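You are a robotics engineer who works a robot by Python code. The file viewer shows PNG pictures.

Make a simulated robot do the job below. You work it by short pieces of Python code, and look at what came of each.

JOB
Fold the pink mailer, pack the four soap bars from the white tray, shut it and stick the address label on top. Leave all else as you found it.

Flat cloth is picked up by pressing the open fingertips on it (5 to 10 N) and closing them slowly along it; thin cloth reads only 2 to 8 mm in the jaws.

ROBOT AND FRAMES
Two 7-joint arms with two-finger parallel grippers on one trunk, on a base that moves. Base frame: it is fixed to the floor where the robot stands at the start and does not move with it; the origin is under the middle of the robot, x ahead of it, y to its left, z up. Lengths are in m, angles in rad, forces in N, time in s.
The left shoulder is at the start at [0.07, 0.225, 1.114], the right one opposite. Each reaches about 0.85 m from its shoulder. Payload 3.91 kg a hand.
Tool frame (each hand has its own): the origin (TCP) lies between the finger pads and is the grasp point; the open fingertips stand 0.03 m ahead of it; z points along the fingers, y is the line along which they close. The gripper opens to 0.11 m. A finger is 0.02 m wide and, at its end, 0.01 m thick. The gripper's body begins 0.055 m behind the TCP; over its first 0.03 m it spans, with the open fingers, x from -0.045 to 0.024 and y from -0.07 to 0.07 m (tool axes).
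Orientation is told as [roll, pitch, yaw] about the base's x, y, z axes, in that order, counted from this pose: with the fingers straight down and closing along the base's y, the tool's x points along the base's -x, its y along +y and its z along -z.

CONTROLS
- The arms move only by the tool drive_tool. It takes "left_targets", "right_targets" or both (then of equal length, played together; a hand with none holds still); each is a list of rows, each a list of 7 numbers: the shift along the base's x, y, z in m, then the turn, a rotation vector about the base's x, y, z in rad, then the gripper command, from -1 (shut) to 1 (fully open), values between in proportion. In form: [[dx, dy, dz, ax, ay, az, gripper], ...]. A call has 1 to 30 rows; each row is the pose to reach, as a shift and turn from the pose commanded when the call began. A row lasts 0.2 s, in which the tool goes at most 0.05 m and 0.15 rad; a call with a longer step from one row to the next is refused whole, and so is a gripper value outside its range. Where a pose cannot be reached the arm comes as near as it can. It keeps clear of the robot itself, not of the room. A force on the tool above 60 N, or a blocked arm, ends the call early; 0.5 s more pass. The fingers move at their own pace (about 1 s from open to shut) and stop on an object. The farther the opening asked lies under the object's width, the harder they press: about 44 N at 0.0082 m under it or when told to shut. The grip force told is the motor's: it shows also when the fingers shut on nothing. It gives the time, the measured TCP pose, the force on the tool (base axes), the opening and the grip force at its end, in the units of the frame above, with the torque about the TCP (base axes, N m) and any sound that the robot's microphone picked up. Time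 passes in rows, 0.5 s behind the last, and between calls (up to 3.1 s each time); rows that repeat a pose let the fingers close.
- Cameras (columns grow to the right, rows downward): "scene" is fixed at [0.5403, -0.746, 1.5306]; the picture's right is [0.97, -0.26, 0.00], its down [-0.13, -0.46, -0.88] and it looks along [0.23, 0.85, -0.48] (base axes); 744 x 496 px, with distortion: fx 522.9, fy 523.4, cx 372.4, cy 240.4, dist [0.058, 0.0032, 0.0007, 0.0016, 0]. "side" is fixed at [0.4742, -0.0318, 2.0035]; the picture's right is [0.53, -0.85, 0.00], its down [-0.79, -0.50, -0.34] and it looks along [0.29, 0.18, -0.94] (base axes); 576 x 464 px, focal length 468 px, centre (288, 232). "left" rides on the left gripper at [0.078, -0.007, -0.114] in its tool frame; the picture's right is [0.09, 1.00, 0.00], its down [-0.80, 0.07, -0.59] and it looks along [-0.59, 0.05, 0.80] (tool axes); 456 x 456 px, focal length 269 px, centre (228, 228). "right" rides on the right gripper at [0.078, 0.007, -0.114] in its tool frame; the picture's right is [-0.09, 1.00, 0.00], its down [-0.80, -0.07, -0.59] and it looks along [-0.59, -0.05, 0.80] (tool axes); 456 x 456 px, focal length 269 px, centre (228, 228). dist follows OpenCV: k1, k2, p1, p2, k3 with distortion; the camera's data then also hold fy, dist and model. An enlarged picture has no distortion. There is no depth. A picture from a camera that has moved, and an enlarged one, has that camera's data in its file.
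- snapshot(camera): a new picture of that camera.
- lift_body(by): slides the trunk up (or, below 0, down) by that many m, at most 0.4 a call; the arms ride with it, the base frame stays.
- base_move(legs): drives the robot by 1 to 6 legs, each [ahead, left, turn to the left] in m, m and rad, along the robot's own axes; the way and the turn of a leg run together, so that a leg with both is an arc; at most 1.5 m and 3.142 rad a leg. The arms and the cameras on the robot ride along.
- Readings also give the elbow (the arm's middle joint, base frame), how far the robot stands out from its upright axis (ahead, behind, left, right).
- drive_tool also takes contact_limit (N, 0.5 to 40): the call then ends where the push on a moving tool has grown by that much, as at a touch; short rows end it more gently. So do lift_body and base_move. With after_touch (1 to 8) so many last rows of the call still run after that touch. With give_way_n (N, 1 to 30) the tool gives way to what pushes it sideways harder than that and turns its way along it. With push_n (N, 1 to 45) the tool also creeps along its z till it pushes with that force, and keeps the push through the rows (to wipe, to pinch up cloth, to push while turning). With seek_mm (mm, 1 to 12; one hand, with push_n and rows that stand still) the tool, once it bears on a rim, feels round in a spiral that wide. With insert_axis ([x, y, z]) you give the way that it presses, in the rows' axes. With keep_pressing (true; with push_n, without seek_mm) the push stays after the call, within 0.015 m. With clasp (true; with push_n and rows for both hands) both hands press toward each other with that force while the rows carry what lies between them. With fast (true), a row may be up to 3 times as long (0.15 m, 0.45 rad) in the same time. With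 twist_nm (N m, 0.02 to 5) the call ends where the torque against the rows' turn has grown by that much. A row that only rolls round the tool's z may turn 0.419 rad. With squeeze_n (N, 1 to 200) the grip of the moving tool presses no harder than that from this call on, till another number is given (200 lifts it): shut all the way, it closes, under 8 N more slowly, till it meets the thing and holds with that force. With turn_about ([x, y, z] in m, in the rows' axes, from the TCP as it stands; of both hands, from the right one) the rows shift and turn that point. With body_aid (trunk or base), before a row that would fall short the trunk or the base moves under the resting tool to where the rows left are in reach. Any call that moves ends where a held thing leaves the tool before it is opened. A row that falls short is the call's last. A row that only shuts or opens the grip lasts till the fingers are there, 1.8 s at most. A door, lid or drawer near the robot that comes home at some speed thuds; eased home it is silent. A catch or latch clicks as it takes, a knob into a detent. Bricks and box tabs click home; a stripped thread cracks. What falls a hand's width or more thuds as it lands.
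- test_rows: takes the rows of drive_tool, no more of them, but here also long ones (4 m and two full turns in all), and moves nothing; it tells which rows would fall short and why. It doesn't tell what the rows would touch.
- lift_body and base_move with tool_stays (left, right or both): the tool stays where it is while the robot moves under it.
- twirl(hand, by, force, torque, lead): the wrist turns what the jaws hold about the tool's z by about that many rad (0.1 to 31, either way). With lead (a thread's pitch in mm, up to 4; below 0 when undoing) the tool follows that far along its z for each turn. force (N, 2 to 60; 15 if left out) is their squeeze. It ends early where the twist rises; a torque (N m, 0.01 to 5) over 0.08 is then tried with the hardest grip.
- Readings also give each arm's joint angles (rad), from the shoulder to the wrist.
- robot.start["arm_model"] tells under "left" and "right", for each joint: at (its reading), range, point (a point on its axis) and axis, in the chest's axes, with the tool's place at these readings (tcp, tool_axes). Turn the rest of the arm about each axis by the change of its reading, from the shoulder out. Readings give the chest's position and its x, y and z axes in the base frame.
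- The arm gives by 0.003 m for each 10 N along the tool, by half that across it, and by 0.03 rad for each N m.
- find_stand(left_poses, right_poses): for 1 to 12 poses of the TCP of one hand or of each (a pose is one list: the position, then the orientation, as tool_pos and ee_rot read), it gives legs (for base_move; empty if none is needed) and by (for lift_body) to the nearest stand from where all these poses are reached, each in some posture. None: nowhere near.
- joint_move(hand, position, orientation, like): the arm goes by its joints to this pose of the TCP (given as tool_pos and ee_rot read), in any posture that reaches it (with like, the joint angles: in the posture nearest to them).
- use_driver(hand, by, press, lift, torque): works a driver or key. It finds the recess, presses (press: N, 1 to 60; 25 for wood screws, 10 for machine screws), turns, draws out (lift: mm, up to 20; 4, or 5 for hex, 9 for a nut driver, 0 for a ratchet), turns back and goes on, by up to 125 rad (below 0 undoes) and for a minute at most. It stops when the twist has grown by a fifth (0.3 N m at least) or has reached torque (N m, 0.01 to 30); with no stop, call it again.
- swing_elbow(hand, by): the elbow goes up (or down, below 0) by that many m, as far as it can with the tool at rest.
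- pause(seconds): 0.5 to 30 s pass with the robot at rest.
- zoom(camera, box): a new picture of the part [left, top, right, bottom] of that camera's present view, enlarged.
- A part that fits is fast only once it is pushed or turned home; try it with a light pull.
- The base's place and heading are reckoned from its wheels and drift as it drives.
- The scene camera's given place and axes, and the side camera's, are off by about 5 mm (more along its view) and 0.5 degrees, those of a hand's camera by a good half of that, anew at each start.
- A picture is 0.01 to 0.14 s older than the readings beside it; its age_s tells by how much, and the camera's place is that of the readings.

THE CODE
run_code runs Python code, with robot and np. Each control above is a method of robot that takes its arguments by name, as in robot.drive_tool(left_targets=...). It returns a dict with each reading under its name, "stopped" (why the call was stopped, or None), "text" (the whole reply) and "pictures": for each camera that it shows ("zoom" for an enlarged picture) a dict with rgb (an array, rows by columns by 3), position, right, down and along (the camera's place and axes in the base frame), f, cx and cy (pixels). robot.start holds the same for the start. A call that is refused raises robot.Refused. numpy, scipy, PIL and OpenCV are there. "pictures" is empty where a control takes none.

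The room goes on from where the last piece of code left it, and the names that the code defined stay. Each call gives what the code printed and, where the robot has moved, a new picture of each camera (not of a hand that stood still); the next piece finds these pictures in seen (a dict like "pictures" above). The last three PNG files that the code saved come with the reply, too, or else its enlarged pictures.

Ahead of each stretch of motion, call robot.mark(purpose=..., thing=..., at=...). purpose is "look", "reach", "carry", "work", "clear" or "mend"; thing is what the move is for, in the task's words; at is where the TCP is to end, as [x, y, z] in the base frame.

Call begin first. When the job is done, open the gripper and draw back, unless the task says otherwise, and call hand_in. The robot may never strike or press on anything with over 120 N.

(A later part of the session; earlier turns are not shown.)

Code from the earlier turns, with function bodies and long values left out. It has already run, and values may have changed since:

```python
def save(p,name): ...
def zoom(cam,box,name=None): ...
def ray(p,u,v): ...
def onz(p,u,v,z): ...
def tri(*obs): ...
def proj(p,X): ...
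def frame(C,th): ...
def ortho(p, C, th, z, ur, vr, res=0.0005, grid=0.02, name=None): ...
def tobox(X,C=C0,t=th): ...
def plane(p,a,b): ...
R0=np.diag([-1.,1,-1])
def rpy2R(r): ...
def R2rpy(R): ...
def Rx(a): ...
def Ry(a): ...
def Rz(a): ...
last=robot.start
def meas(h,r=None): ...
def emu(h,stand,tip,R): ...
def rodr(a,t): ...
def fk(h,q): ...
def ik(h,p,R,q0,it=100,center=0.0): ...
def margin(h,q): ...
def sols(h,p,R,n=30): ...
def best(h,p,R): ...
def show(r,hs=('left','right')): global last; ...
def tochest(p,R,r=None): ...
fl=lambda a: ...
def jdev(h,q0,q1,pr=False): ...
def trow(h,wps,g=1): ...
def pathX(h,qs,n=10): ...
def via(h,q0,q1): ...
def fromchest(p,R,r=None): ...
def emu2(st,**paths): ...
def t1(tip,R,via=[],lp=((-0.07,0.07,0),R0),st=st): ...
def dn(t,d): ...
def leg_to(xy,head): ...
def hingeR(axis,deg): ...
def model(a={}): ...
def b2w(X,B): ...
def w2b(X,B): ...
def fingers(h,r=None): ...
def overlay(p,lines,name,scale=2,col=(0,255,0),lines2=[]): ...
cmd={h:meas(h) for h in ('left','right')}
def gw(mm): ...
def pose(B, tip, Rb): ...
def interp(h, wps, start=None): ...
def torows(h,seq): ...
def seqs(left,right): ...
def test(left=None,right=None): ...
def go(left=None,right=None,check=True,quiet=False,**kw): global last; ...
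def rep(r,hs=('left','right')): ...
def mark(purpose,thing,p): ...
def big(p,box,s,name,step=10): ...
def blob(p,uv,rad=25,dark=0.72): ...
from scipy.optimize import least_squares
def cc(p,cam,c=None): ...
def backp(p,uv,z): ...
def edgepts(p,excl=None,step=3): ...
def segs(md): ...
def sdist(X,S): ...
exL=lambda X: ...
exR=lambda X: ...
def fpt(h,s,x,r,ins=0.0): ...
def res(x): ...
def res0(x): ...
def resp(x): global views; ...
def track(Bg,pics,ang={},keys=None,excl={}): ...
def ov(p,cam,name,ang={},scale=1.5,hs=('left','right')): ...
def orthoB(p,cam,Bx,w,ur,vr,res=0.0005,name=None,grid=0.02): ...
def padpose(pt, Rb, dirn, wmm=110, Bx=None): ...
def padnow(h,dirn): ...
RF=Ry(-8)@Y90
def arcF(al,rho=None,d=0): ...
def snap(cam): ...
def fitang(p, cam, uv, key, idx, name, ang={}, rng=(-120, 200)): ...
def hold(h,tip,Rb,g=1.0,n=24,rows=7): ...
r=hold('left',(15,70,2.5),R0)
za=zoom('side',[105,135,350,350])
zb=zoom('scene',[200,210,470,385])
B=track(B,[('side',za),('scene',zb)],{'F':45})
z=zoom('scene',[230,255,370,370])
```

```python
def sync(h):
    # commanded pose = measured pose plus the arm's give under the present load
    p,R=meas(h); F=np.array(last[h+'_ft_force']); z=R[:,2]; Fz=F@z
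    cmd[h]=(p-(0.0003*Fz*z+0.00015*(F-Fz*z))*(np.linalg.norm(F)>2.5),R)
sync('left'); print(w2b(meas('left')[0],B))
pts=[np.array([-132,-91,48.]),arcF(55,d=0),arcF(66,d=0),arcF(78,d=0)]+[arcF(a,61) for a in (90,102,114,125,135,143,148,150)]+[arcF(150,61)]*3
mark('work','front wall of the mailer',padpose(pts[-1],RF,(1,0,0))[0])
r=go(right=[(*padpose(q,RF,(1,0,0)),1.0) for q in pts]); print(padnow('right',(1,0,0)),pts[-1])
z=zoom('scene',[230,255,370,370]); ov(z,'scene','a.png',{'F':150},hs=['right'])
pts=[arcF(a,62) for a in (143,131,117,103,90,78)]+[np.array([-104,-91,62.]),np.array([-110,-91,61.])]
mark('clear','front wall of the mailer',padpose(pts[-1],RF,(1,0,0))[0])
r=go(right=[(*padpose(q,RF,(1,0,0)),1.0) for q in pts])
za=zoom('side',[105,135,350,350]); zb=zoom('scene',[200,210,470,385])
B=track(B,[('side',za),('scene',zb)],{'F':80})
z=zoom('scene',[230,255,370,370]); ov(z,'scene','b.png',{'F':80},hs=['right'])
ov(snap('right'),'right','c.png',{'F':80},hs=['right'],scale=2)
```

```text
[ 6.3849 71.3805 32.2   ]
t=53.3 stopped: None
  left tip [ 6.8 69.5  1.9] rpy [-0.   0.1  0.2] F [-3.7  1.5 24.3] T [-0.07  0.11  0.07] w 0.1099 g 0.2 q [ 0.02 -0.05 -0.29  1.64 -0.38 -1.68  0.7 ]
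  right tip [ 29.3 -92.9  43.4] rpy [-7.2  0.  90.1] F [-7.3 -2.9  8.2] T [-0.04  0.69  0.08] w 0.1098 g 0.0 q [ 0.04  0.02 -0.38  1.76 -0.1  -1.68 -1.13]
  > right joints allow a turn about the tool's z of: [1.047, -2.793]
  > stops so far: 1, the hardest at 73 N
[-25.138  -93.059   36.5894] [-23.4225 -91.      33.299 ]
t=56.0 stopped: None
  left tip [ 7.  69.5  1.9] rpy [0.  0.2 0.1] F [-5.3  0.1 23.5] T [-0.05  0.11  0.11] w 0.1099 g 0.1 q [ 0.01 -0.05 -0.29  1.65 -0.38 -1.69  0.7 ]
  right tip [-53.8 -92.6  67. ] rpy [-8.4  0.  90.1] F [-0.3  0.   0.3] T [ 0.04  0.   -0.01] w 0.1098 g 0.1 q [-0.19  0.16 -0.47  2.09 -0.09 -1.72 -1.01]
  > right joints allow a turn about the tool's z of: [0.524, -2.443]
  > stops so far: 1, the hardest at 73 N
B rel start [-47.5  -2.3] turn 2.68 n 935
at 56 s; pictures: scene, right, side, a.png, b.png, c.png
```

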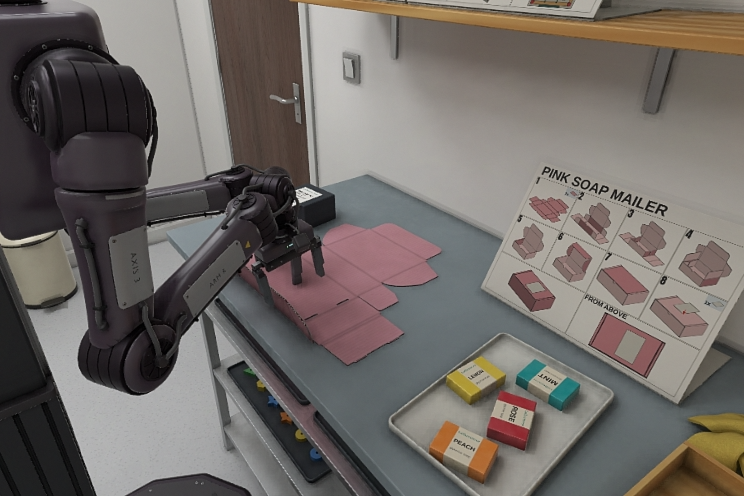

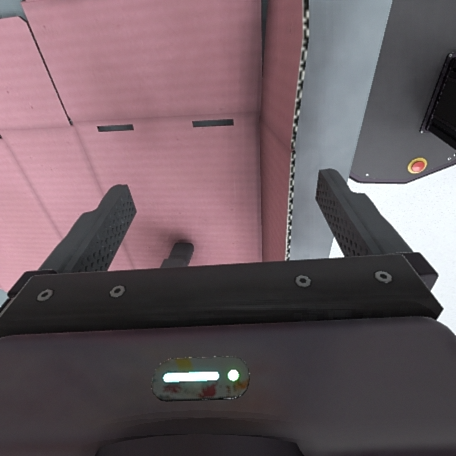

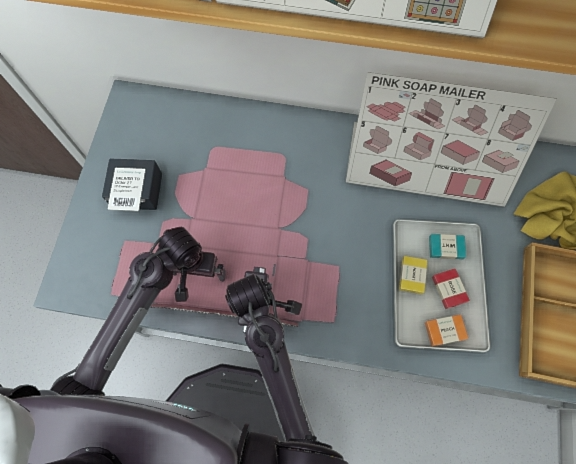

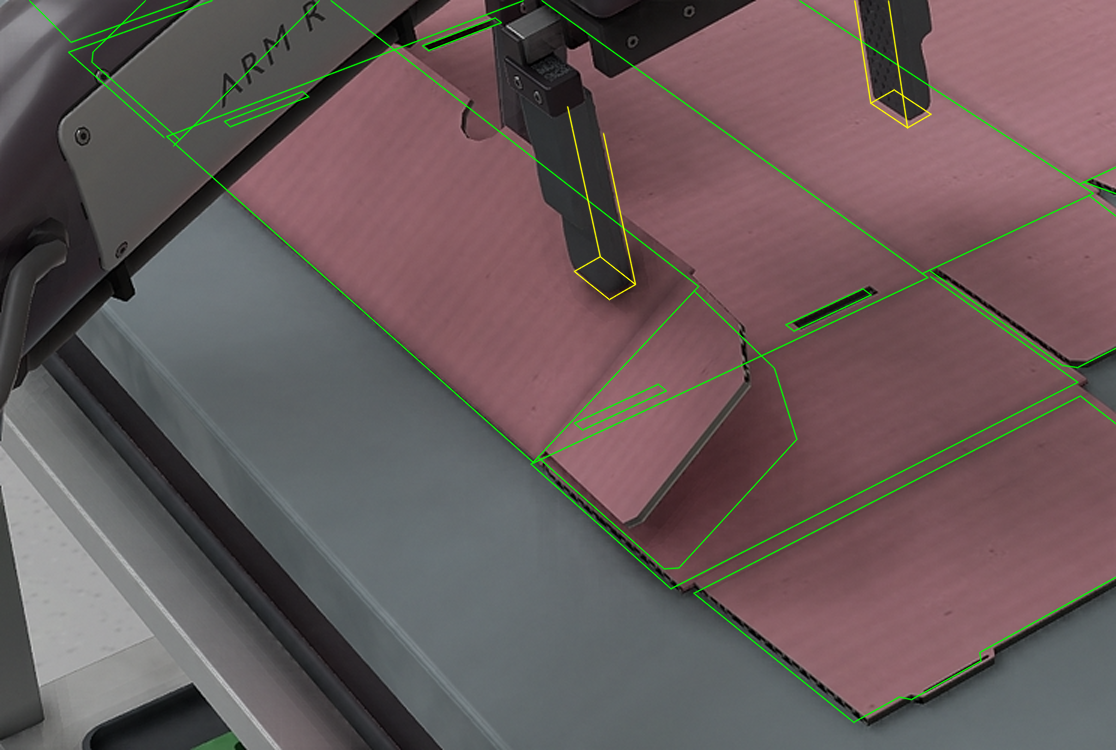

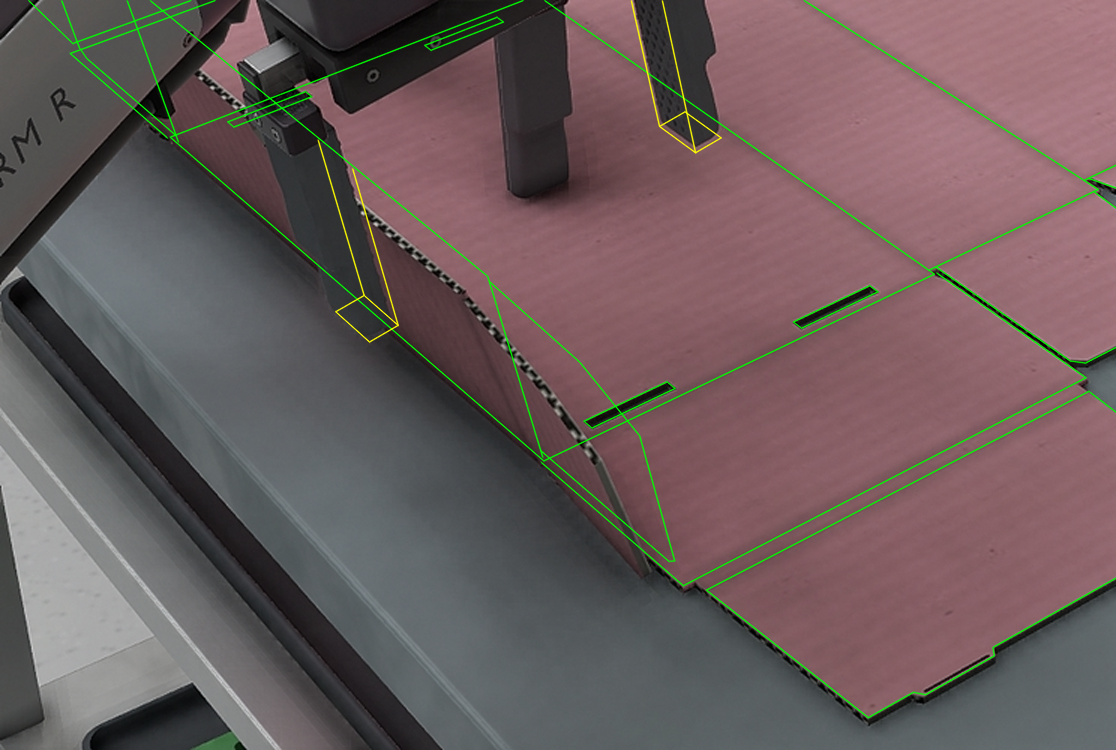

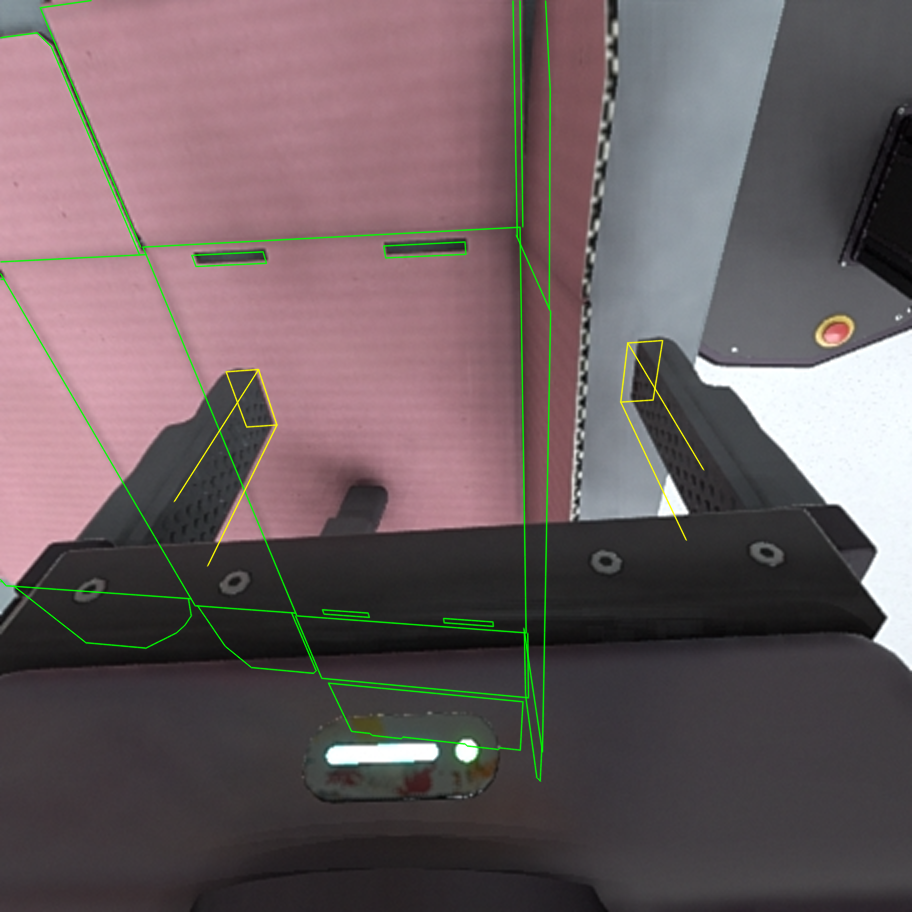

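```python
def fit2(obs,names,x0,ang={}):
    # obs: (picture, cam, panel, vertex, pixel)
    def f(x):
        md=model(dict(ang,**dict(zip(names,x))))
        return np.concatenate([proj(cc(p,cam),b2w(md[k][i],B))[0]-uv for p,cam,k,i,uv in obs])
    o=least_squares(f,x0); return dict(zip(names,o.x.round(1))),o.fun.round(1)
print('now',fit2([(z,'scene','eFR',3,np.array((597,460))/1.5),(z,'scene','F',1,np.array((466,292))/1.5),(z,'scene','eFR',2,np.array((645,570))/1.5)],['F','eFR'],[73,0]))
print('max',fit2([(z,'scene','eFR',3,np.array((747,382))/1.5),(z,'scene','F',1,np.array((694,273))/1.5),(z,'scene','eFR',2,np.array((638,523))/1.5)],['F','eFR'],[145,-20]))
ov(snap('left'),'left','a.png',{'F':73},hs=['left'],scale=2)
ov(zoom('side',[110,230,340,345]),'side','b.png',{'F':73},hs=[],scale=2)
```

```text
now ({'F': np.float64(75.0), 'eFR': np.float64(-5.7)}, array([ 2.5,  2. , -0.3, -0.7,  2.8,  6.1]))
max ({'F': np.float64(144.7), 'eFR': np.float64(-19.4)}, array([ 0.9,  1. ,  0.3, -1.6, -1. , -0.9]))
at 56 s; pictures: a.png, b.png
```

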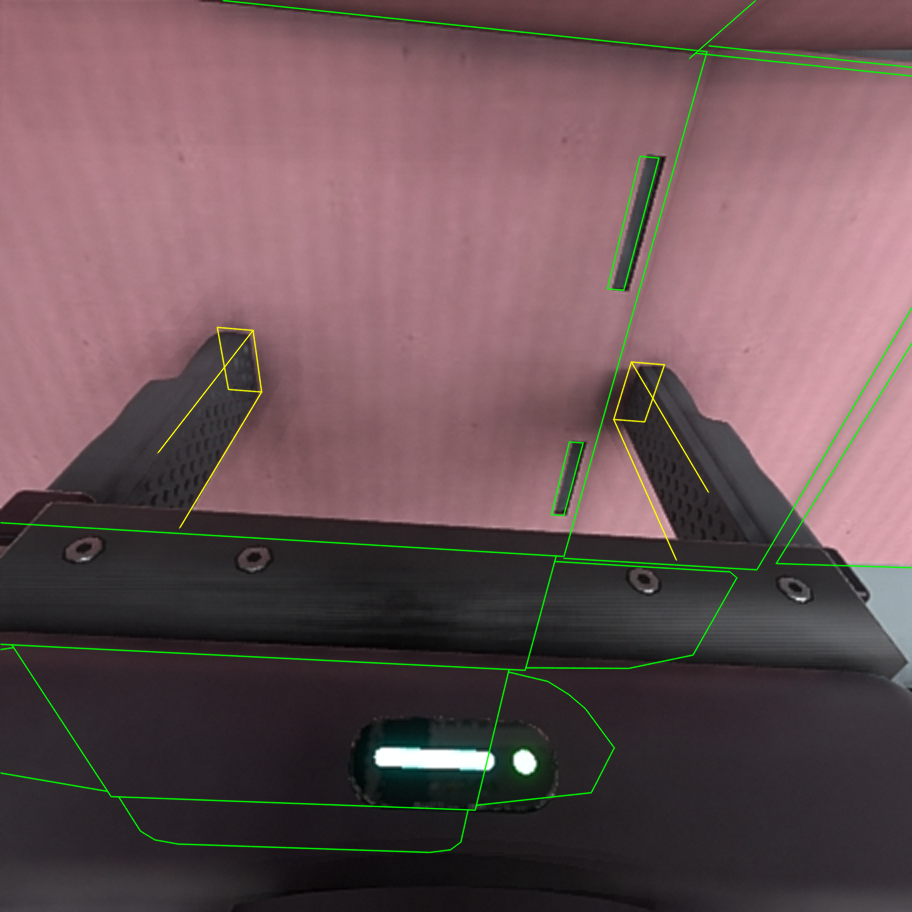

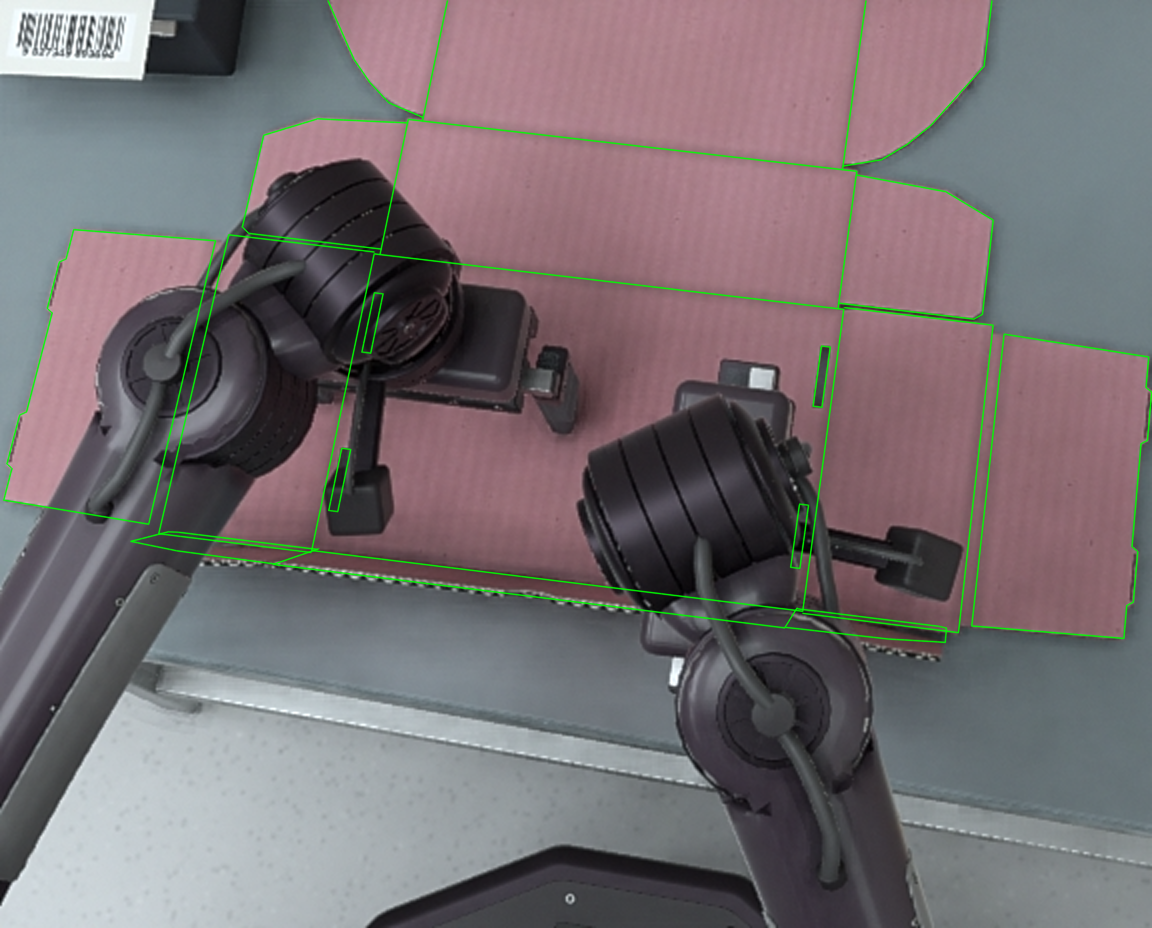

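```python
def MS(a):
    # 4x4 transforms of the panels (mm, box frame)
    g=lambda k:a.get(k,0.0)
    def T(parent,pt,axis,deg):
        R=hingeR(axis,deg); pt=np.array([pt[0],pt[1],1.5]); M=np.eye(4); M[:3,:3]=R; M[:3,3]=pt-R@pt; return parent@M
    I=np.eye(4); Ms={}
    for t,n in ((-1,'F'),(1,'B')):
        Ms[n]=T(I,(t*77,0),(0,-t,0),g(n))
        for s,m in ((1,'L'),(-1,'R')): Ms['e'+n+m]=T(Ms[n],(0,s*118),(s,0,0),g('e'+n+m))
    Ms['lid']=T(Ms['B'],(152,0),(0,-1,0),g('lid')); Ms['flap']=T(Ms['lid'],(303,0),(0,-1,0),g('flap'))
    for s,m in ((1,'L'),(-1,'R')):
        Ms['w'+m]=T(Ms['lid'],(0,s*110.5),(s,0,0),g('w'+m)); Ms['o'+m]=T(I,(0,s*121),(s,0,0),g('o'+m))
        Ms['i'+m]=T(T(Ms['o'+m],(0,s*197),(s,0,0),g('i'+m)/2),(0,s*203),(s,0,0),g('i'+m)/2)
    return Ms
def Rw(beta,lean): return Rx(beta)@Ry(-lean)@R0   # right hand pointing inward (+v) by beta, forward by lean
print(Rw(45,12)[:,2])
def wingpad(gam,dl,w0=0.8,u=232):
    a=np.radians(gam); return np.array([u,-110.5-66.5*np.cos(a)-1.5*np.sin(a)+1.5+dl,w0+66.5*np.sin(a)+1.5*(1-np.cos(a))])
def wingpinch(al,lidabs,gam=45,lean=14,d=38,u=236):
    M=MS({'B':al,'lid':lidabs-al,'wR':gam})['wR']; tip=(M@[u,-110.5-d,1.5,1])[:3]
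    return pose(B,tip,M[:3,:3]@Rw(90,lean))
def plan_wing(l0,l1):
    w=[(*pose(B,(-50,-100,100),Ry(-10)@Rz(80)@R0),1.0),(*pose(B,(110,-120,70),Ry(-12)@Rz(45)@R0),1.0),(*padpose((232,-184,20),Rw(3.5,l0),(0,1,0)),1.0),(*padpose((232,-182,1.5),Rw(3.5,l0),(0,1,0)),1.0)]
    w+=[(*padpose(wingpad(g,2),Rw(b,l),(0,1,0)),1.0) for g,b,l in ((12,4,l0),(30,25,(l0+l1)/2),(45,45,l1))]
    w+=[(*wingpinch(0,0,lean=l1),-1.0)]+[(*wingpinch(a,l,lean=l1),-1.0) for a,l in ((30,25),(60,45),(90,58),(120,66),(143,72),(100,62),(65,38))]
    return w
for l0,l1 in ((8,14),(10,18)):
    print(test(right=plan_wing(l0,l1),left=[(*pose(B,(-30,75,3),R0),1.0)]))
for a,l in ((0,0),(90,58),(143,72)):
    p,R=wingpinch(a,l); print(a,'tcp',w2b(p,B).round(),'cam',w2b(p+R@[.078,.007,-.114],B).round(),'wrist',w2b(p-0.19*R[:,2],B).round())
```

```text
[ 0.2079  0.6917 -0.6917]
right hand would fall short: row 14 (row 14: the arm would meet the robot's body; short by 0.007 m and 0.105 rad; another posture of the arm reaches the last pose; with body_aid the robot looks for a place from which the rows are in reach)
right hand would fall short: row 13 (row 13: the arm would meet the robot's body; short by 0.006 m and 0.07 rad; another posture of the arm reaches the last pose; with body_aid the robot looks for a place from which the rows are in reach)
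0 tcp [ 229. -158.   49.] cam [ 125. -218.  119.] wrist [ 183. -288.  179.]
90 tcp [  77. -158.  167.] cam [ -37. -218.  116.] wrist [ -57. -288.  197.]
143 tcp [  -4. -158.  134.] cam [-103. -218.   58.] wrist [-142. -288.  131.]
at 56 s; pictures: scene, side
```

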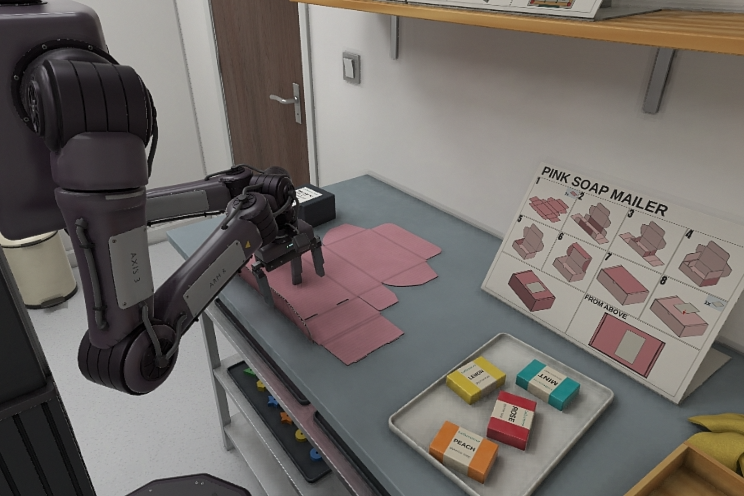

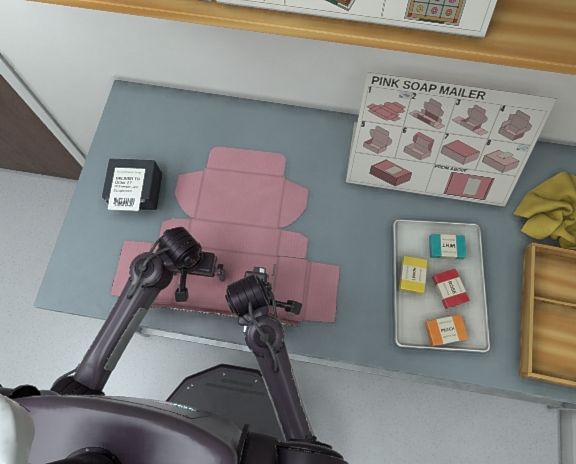

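```python
def Rw(beta,lean): return Rx(beta)@Ry(-lean)@Rz(180)@R0
def plan_wing(l0,l1):
    w=[(*pose(B,(-50,-100,100),Ry(-10)@Rz(100)@R0),1.0),(*pose(B,(110,-120,70),Ry(-12)@Rz(145)@R0),1.0),(*padpose((232,-184,20),Rw(3.5,l0),(0,1,0)),1.0),(*padpose((232,-182,1.5),Rw(3.5,l0),(0,1,0)),1.0)]
    w+=[(*padpose(wingpad(g,2),Rw(b,l),(0,1,0)),1.0) for g,b,l in ((12,4,l0),(30,25,(l0+l1)/2),(45,45,l1))]
    w+=[(*wingpinch(0,0,lean=l1),-1.0)]+[(*wingpinch(a,l,lean=l1),-1.0) for a,l in ((30,25),(60,45),(90,58),(120,66),(143,72),(100,62),(65,38))]
    return w
for l0,l1 in ((5,10),(7,12),(8,14)):
    print(l0,l1,test(right=plan_wing(l0,l1),left=[(*pose(B,(-30,75,3),R0),1.0)]))
def qtrace(h,wps,every=4):
    q=np.array(last[h+'_joint angles'])
    for i,(p,R,g) in enumerate(interp(h,wps)):
        q,e=ik(h,*tochest(p,R),q,it=25,center=0.03)
        if i%every==0: print(i,q.round(2),round(e,4),round(margin(h,q),2))
qtrace('right',plan_wing(7,12))
```

```text
5 10 every row is in reach
7 12 every row is in reach
8 14 every row is in reach
0 [-0.18  0.14 -0.45  2.11 -0.12 -1.76 -1.11] 0.0 0.25
4 [ 0.01  0.01 -0.3   1.89 -0.27 -1.73 -1.62] 0.0 0.28
8 [ 0.32 -0.05 -0.16  1.44 -0.51 -1.58 -2.01] 0.0 0.35
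12 [ 0.86 -0.01 -0.25  0.57 -0.68 -1.21 -2.33] 0.0 0.39
16 [ 0.85  0.03 -0.09  0.58 -0.95 -1.08 -2.19] 0.0 0.43
20 [ 0.91  0.11  0.25  0.38 -1.22 -0.84 -2.21] 0.0 0.24
24 [ 0.67  0.06  0.41  0.68 -1.21 -0.83 -2.43] 0.0 0.26
28 [ 0.25  0.06  0.31  1.39 -1.25 -0.47 -2.42] 0.0 0.22
32 [-0.22  0.16  0.24  1.79 -1.03  0.01 -2.66] 0.0 0.34
36 [-0.35  0.31  0.11  1.82 -0.81  0.22 -2.69] 0.0 0.31
40 [ 0.18  0.46 -0.11  1.56 -0.96 -0.14 -2.08] 0.0 0.51
at 56 s; pictures: scene, side
```

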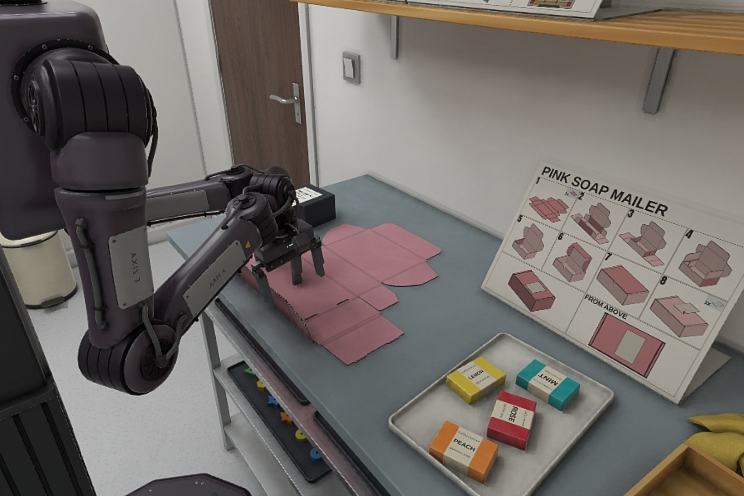

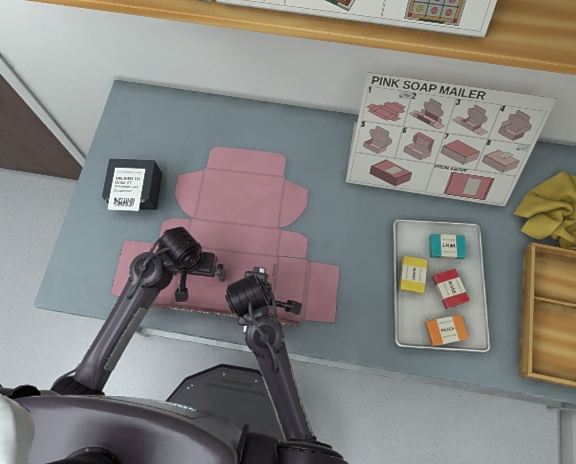

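```python
sync('left')
mark('reach',"lid's right wing",padpose((232,-178,1),Rw(3.5,5),(0,1,0))[0])
RW0=Rw(3.5,5)
r=go(right=[(*pose(B,(-50,-100,100),Ry(-10)@Rz(100)@R0),1.0,0.018),(*pose(B,(110,-120,70),Ry(-12)@Rz(145)@R0),1.0),(*padpose((225,-184,25),RW0,(0,1,0)),1.0,0.028),(*padpose((233,-184,9),RW0,(0,1,0)),1.0,0.008)],
     left=[(*pose(B,(5,70,16),R0),1.0,0.008),(*pose(B,(-30,75,16),R0),1.0,0.01),(*pose(B,(-30,75,8),R0),1.0,0.004),(*pose(B,(-30,75,3),R0),1.0,0.0012)])
mark('work','pink mailer',pose(B,(-30,75,3),R0)[0])
r=hold('left',(-30,75,2.2),R0,n=30); rep(r)
za=zoom('side',[105,135,350,350]); zb=zoom('scene',[200,210,470,385])
B=track(B,[('side',za),('scene',zb)],{'F':74}); print(padnow('right',(0,1,0)))
ov(snap('right'),'right','a.png',{'F':74},hs=['right'],scale=2)
```

```text
t=60.4 stopped: None
  left tip [-28.4  75.3   1.7] rpy [-0.   0.2 -0.4] F [-1.2  0.   5.7] T [ 0.   -0.02  0.  ] w 0.11 g 0.1 q [-0.11 -0.01 -0.31  1.78 -0.38 -1.69  0.72]
  right tip [ 232.4 -128.8   11.7] rpy [ -3.8   5.  179.5] F [-0.1 -0.6  0. ] T [-0.   -0.01 -0.03] w 0.1098 g 0.0 q [ 0.83 -0.04 -0.19  0.57 -0.56 -1.25 -2.47]
  > left joints allow a turn about the tool's z of: [0.349, -3.491]
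  > right joints allow a turn about the tool's z of: [6.283, -0.873]
  > stops so far: 1, the hardest at 73 N
t=62.0 stopped: None
  left tip [-28.3  75.4   1.5] rpy [ 0.   0.  -0.4] F [-6.6  0.9 29.5] T [ 0.08  0.13 -0.01] w 0.11 g 0.1 q [-0.1  -0.01 -0.31  1.78 -0.37 -1.69  0.71]
  right tip [ 231.6 -129.4   12.7] rpy [ -3.8   5.  179.5] F [-0.6 -1.   0.3] T [ 0.    0.03 -0.01] w 0.1098 g 0.1 q [ 0.84 -0.04 -0.19  0.55 -0.56 -1.25 -2.48]
  > left joints allow a turn about the tool's z of: [0.524, -3.491]
  > stops so far: 1, the hardest at 73 N
B rel start [-47.2  -2.2] turn 2.61 n 872
[ 231.3905 -183.989     9.0744]
at 62 s; pictures: scene, right, left, side, a.png
```

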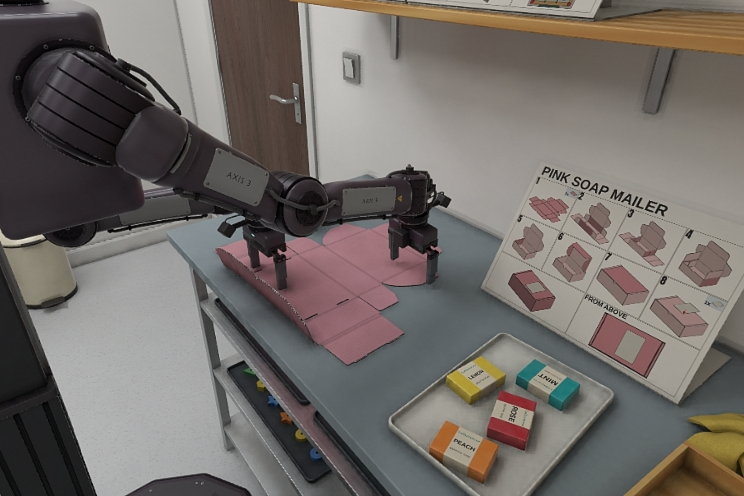

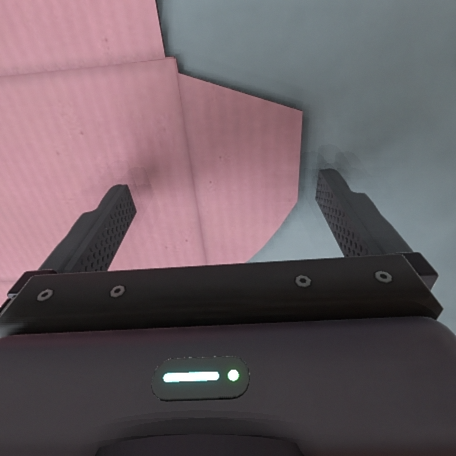

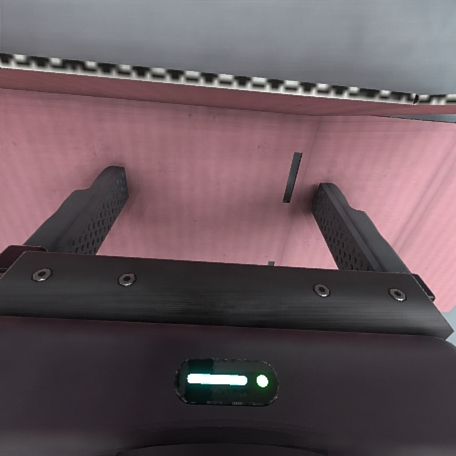

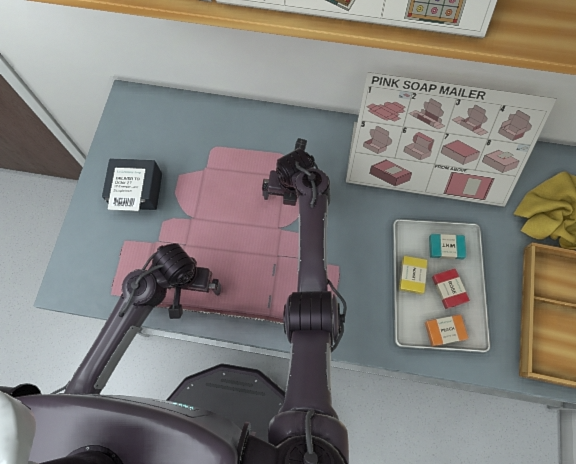

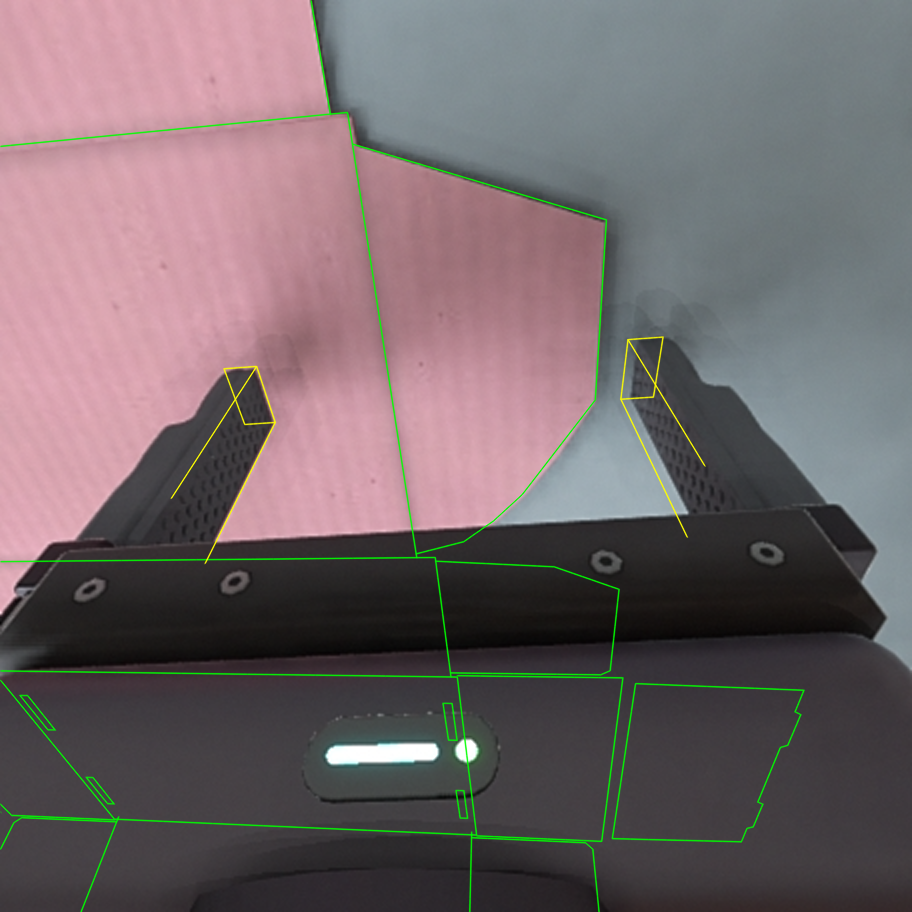

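```python
r=go(right=[(*padpose((236,-181,4),RW0,(0,1,0)),1.0,0.003),(*padpose((236,-181,-4),RW0,(0,1,0)),1.0,0.0006)],contact_limit=2.5)
a=padnow('right',(0,1,0)); print(a)
p,R=cmd['right']; ey=np.array([-np.sin(B[2]),np.cos(B[2]),0])
r=go(right=[(p+0.009*ey+[0,0,0.0002],R,1.0,0.0006)],contact_limit=3)
print(padnow('right',(0,1,0)))
z=zoom('scene',[385,235,465,300]); ov(z,'scene','a.png',{'F':74},hs=['right'],scale=1.3)
```

```text
t=65.4 stopped: stopped in row 14 (right hand): the force on the tool changed by as much as was asked; the commanded pose now lies on the row's line, as far along as the tool got
  left tip [-28.8  75.2   1.5] rpy [ 0.   0.  -0.3] F [-4.7  1.3 29.7] T [ 0.07  0.13 -0.03] w 0.11 g 0.0 q [-0.1  -0.01 -0.31  1.78 -0.37 -1.69  0.71]
  right tip [ 234.8 -127.6    3.3] rpy [ -3.6   5.1 179.6] F [-0.2  1.   0.2] T [-0.08  0.   -0.01] w 0.1098 g 0.1 q [ 0.88 -0.05 -0.21  0.46 -0.51 -1.2  -2.51]
  > right joints allow a turn about the tool's z of: [6.283, -0.698]
  > stops so far: 1, the hardest at 73 N
  > stopped in row 14 (right hand): the force on the tool changed by as much as was asked; the commanded pose now lies on the row's line, as far along as the tool got
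[ 234.7616 -182.3856   -0.112 ]
t=69.2 stopped: stopped in row 16 (right hand): the force on the tool changed by as much as was asked; the commanded pose now lies on the row's line, as far along as the tool got
  left tip [-28.7  75.3   1.5] rpy [ 0.   0.  -0.3] F [-5.   1.1 29.1] T [0.04 0.16 0.04] w 0.11 g 0.0 q [-0.1  -0.01 -0.31  1.78 -0.37 -1.69  0.71]
  right tip [ 234.8 -119.6    3.9] rpy [ -3.6   5.2 179.6] F [ 0.9 -1.5  0.7] T [-0.08  0.    0.02] w 0.1098 g 0.0 q [ 0.88 -0.06 -0.22  0.46 -0.5  -1.19 -2.5 ]
  > right joints allow a turn about the tool's z of: [6.283, -0.698]
  > stops so far: 1, the hardest at 73 N
  > stopped in row 16 (right hand): the force on the tool changed by as much as was asked; the commanded pose now lies on the row's line, as far along as the tool got
[ 234.7218 -174.3811    0.494 ]
at 69 s; pictures: scene, right, side, a.png
```

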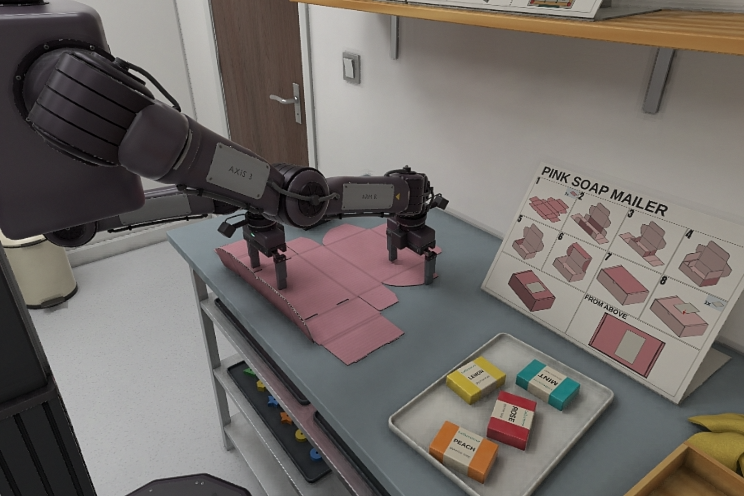

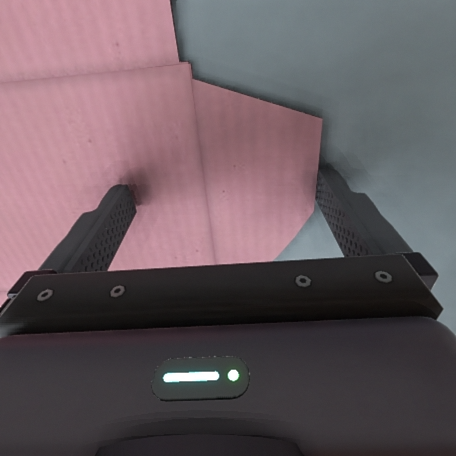

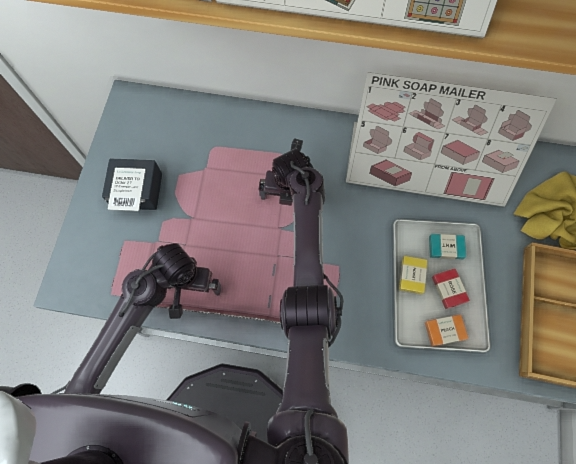

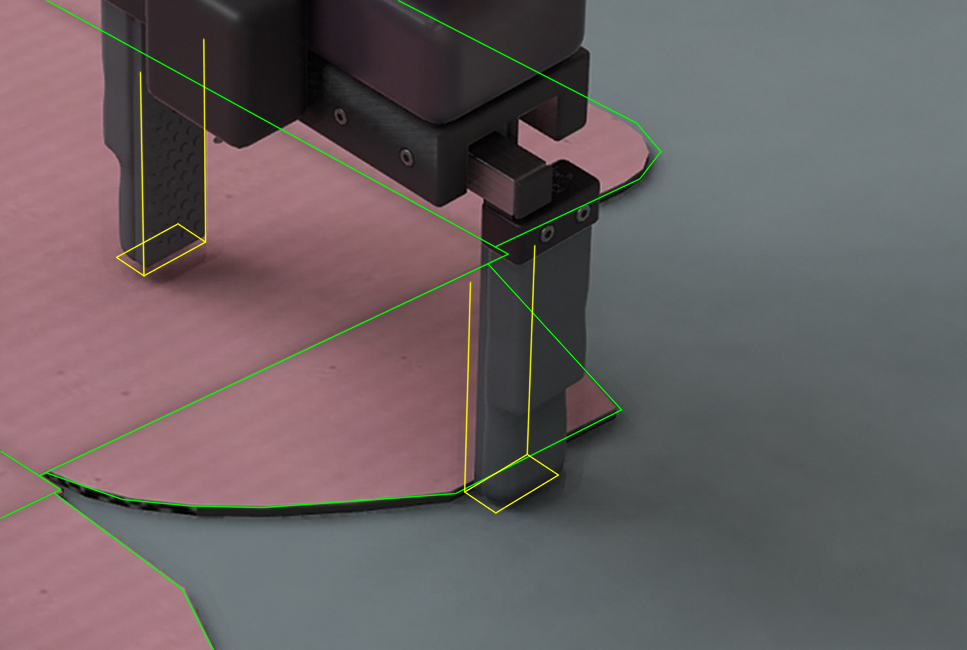

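```python
def wp(gam,R,u=235): a=np.radians(gam); return np.array([u,-110.5-R*np.cos(a)+1.5,0.3+R*np.sin(a)])
mark('work',"lid's right wing",padpose(wp(45,62),Rw(10,7),(0,1,0))[0])
w=[(*padpose(wp(g,R),Rw(b,l),(0,1,0)),1.0) for g,R,b,l in ((0,63.8,3.6,5),(1.5,63.3,3.6,5),(5,63,3.6,5),(11,62.8,4,5),(19,62.6,5,5.5),(28,62.5,7,6),(37,62.5,9,6.5),(44,62.5,10,7),(46,62.5,10,7))]
r=go(right=w); print(padnow('right',(0,1,0)),wp(46,62.5))
z=zoom('scene',[370,215,470,300]); ov(z,'scene','a.png',{'F':74,'wR':45},hs=['right'],scale=1.3)
```

```text
t=71.9 stopped: None
  left tip [-28.5  75.3   1.5] rpy [-0.1 -0.1 -0.1] F [-3.5  2.1 28.3] T [0.07 0.09 0.05] w 0.11 g 0.0 q [-0.1  -0.01 -0.32  1.78 -0.37 -1.69  0.72]
  right tip [ 235.8 -100.    53.7] rpy [-10.1   6.8 179.2] F [0.5 1.  0. ] T [-0.02  0.02  0.  ] w 0.1098 g 0.1 q [ 0.81 -0.07 -0.06  0.69 -0.7  -1.32 -2.39]
  > right joints allow a turn about the tool's z of: [2.269, -1.222]
  > stops so far: 1, the hardest at 73 N
[ 236.1663 -154.0435   44.1231] [ 235.     -152.4161   45.2587]
at 72 s; pictures: scene, right, side, a.png
```

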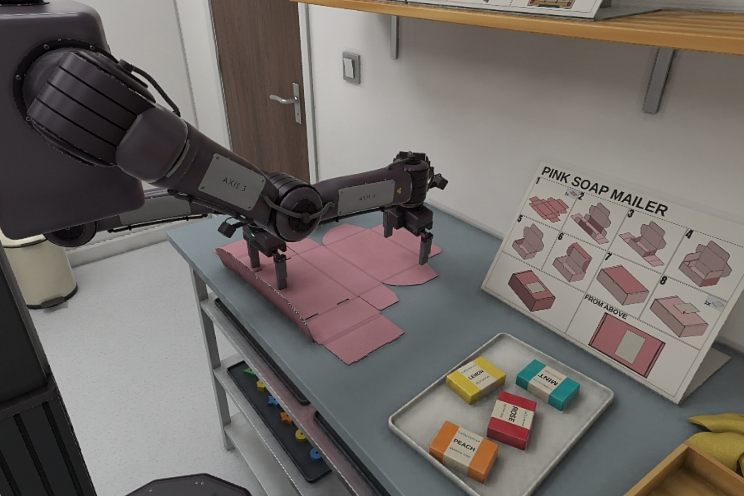

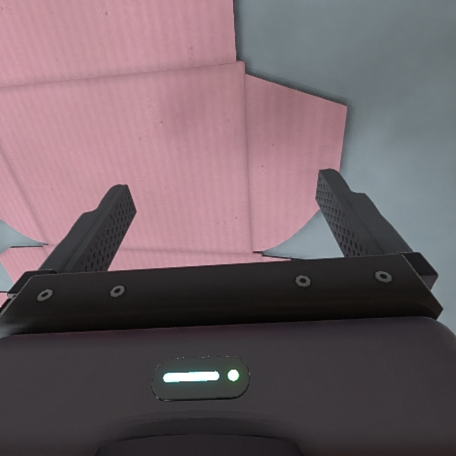

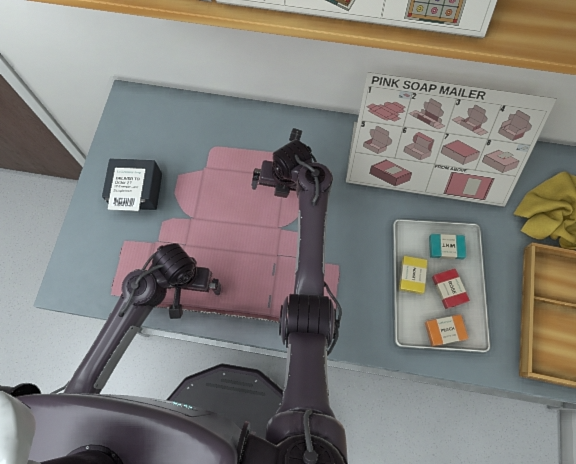

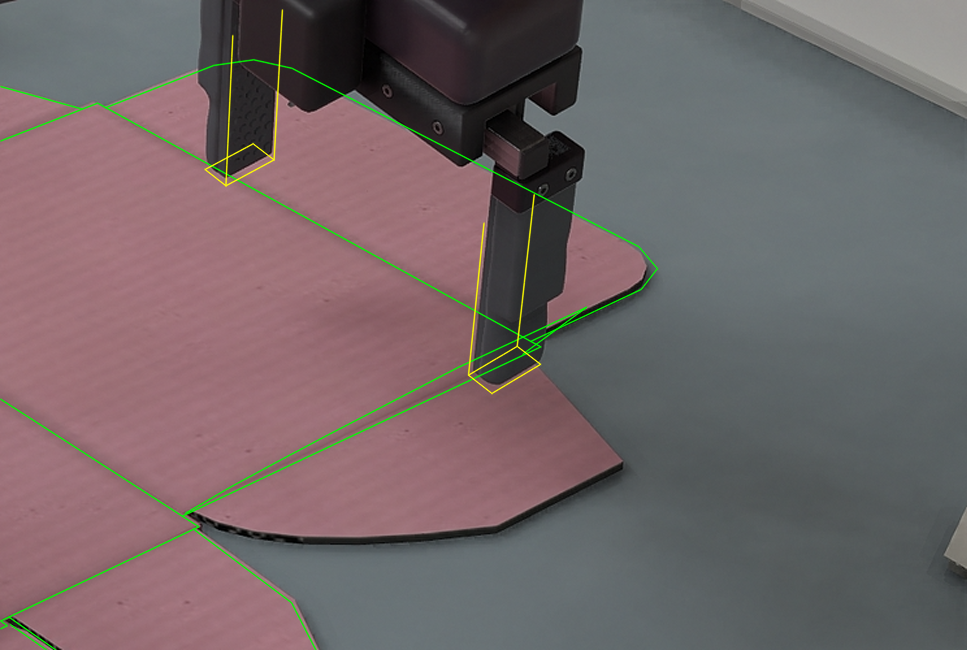

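```python
zr=snap('right')
print(fit2([(z,'scene','wR',5,np.array((622,464))/1.3),(z,'scene','wR',4,np.array((497,527))/1.3)],['wR'],[8],{'face':3}))
print(fit2([(zr,'right','wR',5,np.array((347,106)))],['wR'],[8],{'face':3}))
za=zoom('side',[105,135,350,350]); zb=zoom('scene',[200,210,470,385])
B=track(B,[('side',za),('scene',zb)],{'F':74,'wR':8})
z=zoom('scene',[370,230,460,300]); ov(z,'scene','a.png',{'F':74,'wR':0},hs=['right'],scale=1.3)
```

```text
({'wR': np.float64(0.7)}, array([ 4.2, -0.2,  2.8,  0.5]))
({'wR': np.float64(-6.1)}, array([-0.1,  0.2]))
B rel start [-46.7  -1.9] turn 2.85 n 820
at 72 s; pictures: a.png
```

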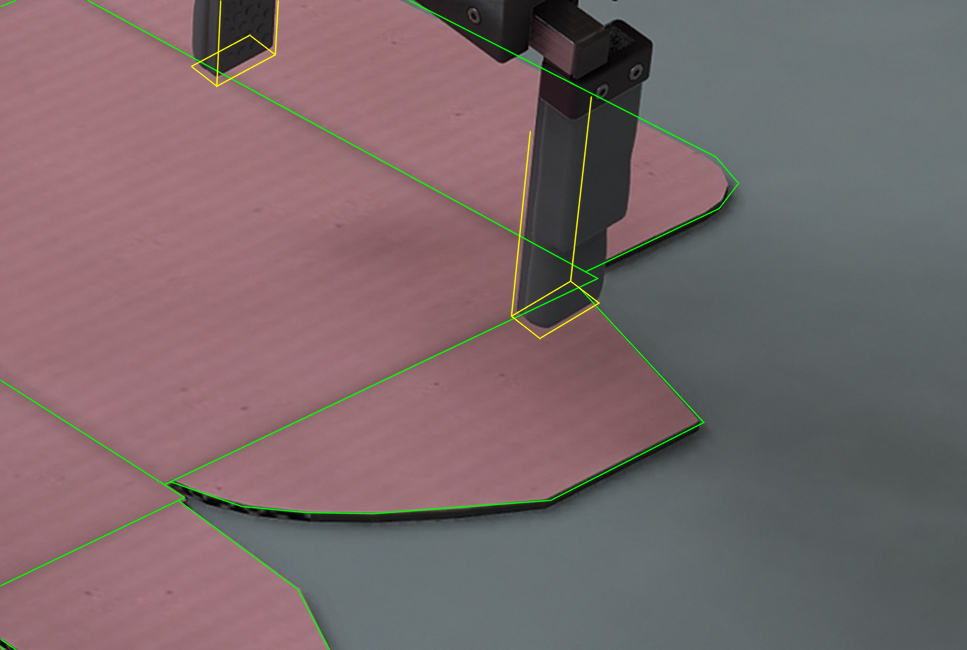

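```python
z1=zoom('right',[300,150,376,226],'a.png')
z2=zoom('scene',[410,245,440,272],'b.png')
z3=zoom('scene',[262,262,302,297],'c.png')
```

```text
at 72 s; pictures: a.png, b.png, c.png
```

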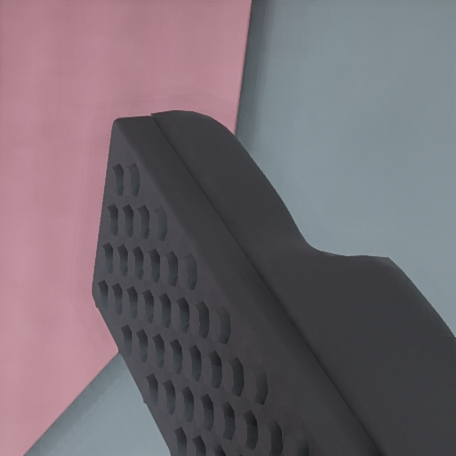

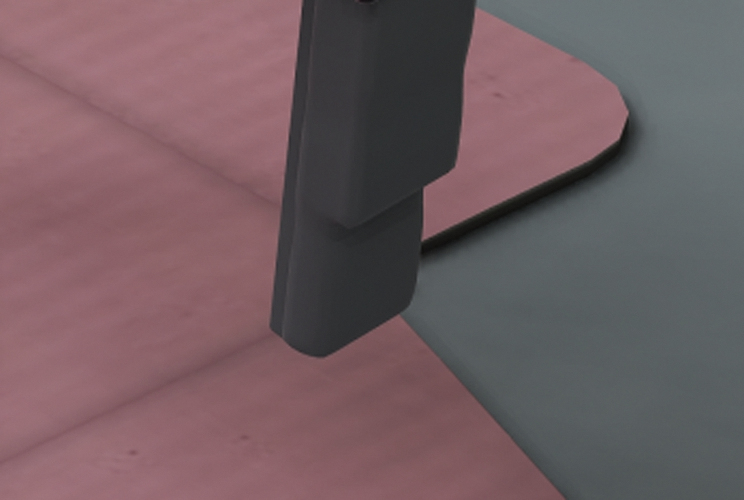

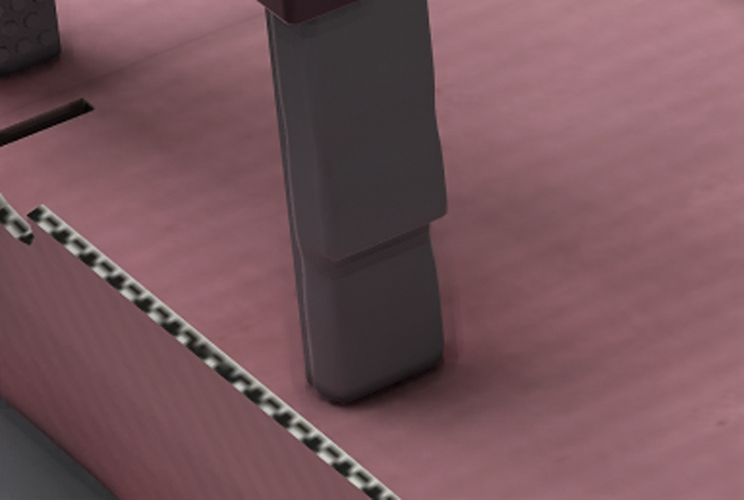

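```python
sync('left'); cmd['right']=meas('right')
def wallpinch(al,rho=20,v=60,roll=0,lift=0):
    M=MS({'F':al})['F']; tip=(M@[-77-rho,v,1.5,1])[:3]; Rb=M[:3,:3]@Ry(-90)@Rz(-90)@R0
    pv=np.array([0,121,0.]); return pose(B,pv+Rx(-roll)@(tip-pv)+[0,0,lift],Rx(-roll)@Rb)
RW1=Rw(48,10)
L=[(*pose(B,(-28,75,30),Ry(-4)@R0),1.0,0.016),(*pose(B,(-35,72,88),Ry(-28)@Rz(-8)@R0),0.5,0.022),(*pose(B,(-70,65,98),Ry(-30)@Rz(-60)@R0),0.0),(*wallpinch(74,92),gw(36)),(*wallpinch(74,60),gw(30),0.016),(*wallpinch(74,20),gw(24),0.014)]
Rr=[(*padpose((234,-185,42),Rw(22,8),(0,1,0)),1.0,0.02),(*padpose((232,-192,14),RW1,(0,1,0)),1.0,0.015)]
print(test(left=L,right=Rr)); qtrace('left',L,3)
```

```text
every row is in reach
0 [-0.1   0.   -0.32  1.79 -0.36 -1.67  0.72] 0.0 0.34
3 [-0.14  0.13 -0.43  1.97 -0.34 -1.64  0.79] 0.0 0.37
6 [ 0.07  0.6  -0.85  2.19 -0.29 -1.48  1.18] 0.0 0.32
9 [ 0.11  0.63 -0.9   2.22 -0.44 -1.51  0.99] 0.0 0.29
12 [ 0.14  0.64 -0.94  2.25 -0.59 -1.53  0.79] 0.0 0.26
15 [-0.08  0.49 -0.71  2.26 -0.7  -1.58  0.32] 0.0 0.25
18 [-0.26  0.24 -0.52  2.24 -0.75 -1.7  -0.23] 0.0 0.27
21 [-0.16  0.35 -0.61  2.11 -0.72 -1.56 -0.12] 0.0 0.4
at 72 s; pictures: scene, side
```

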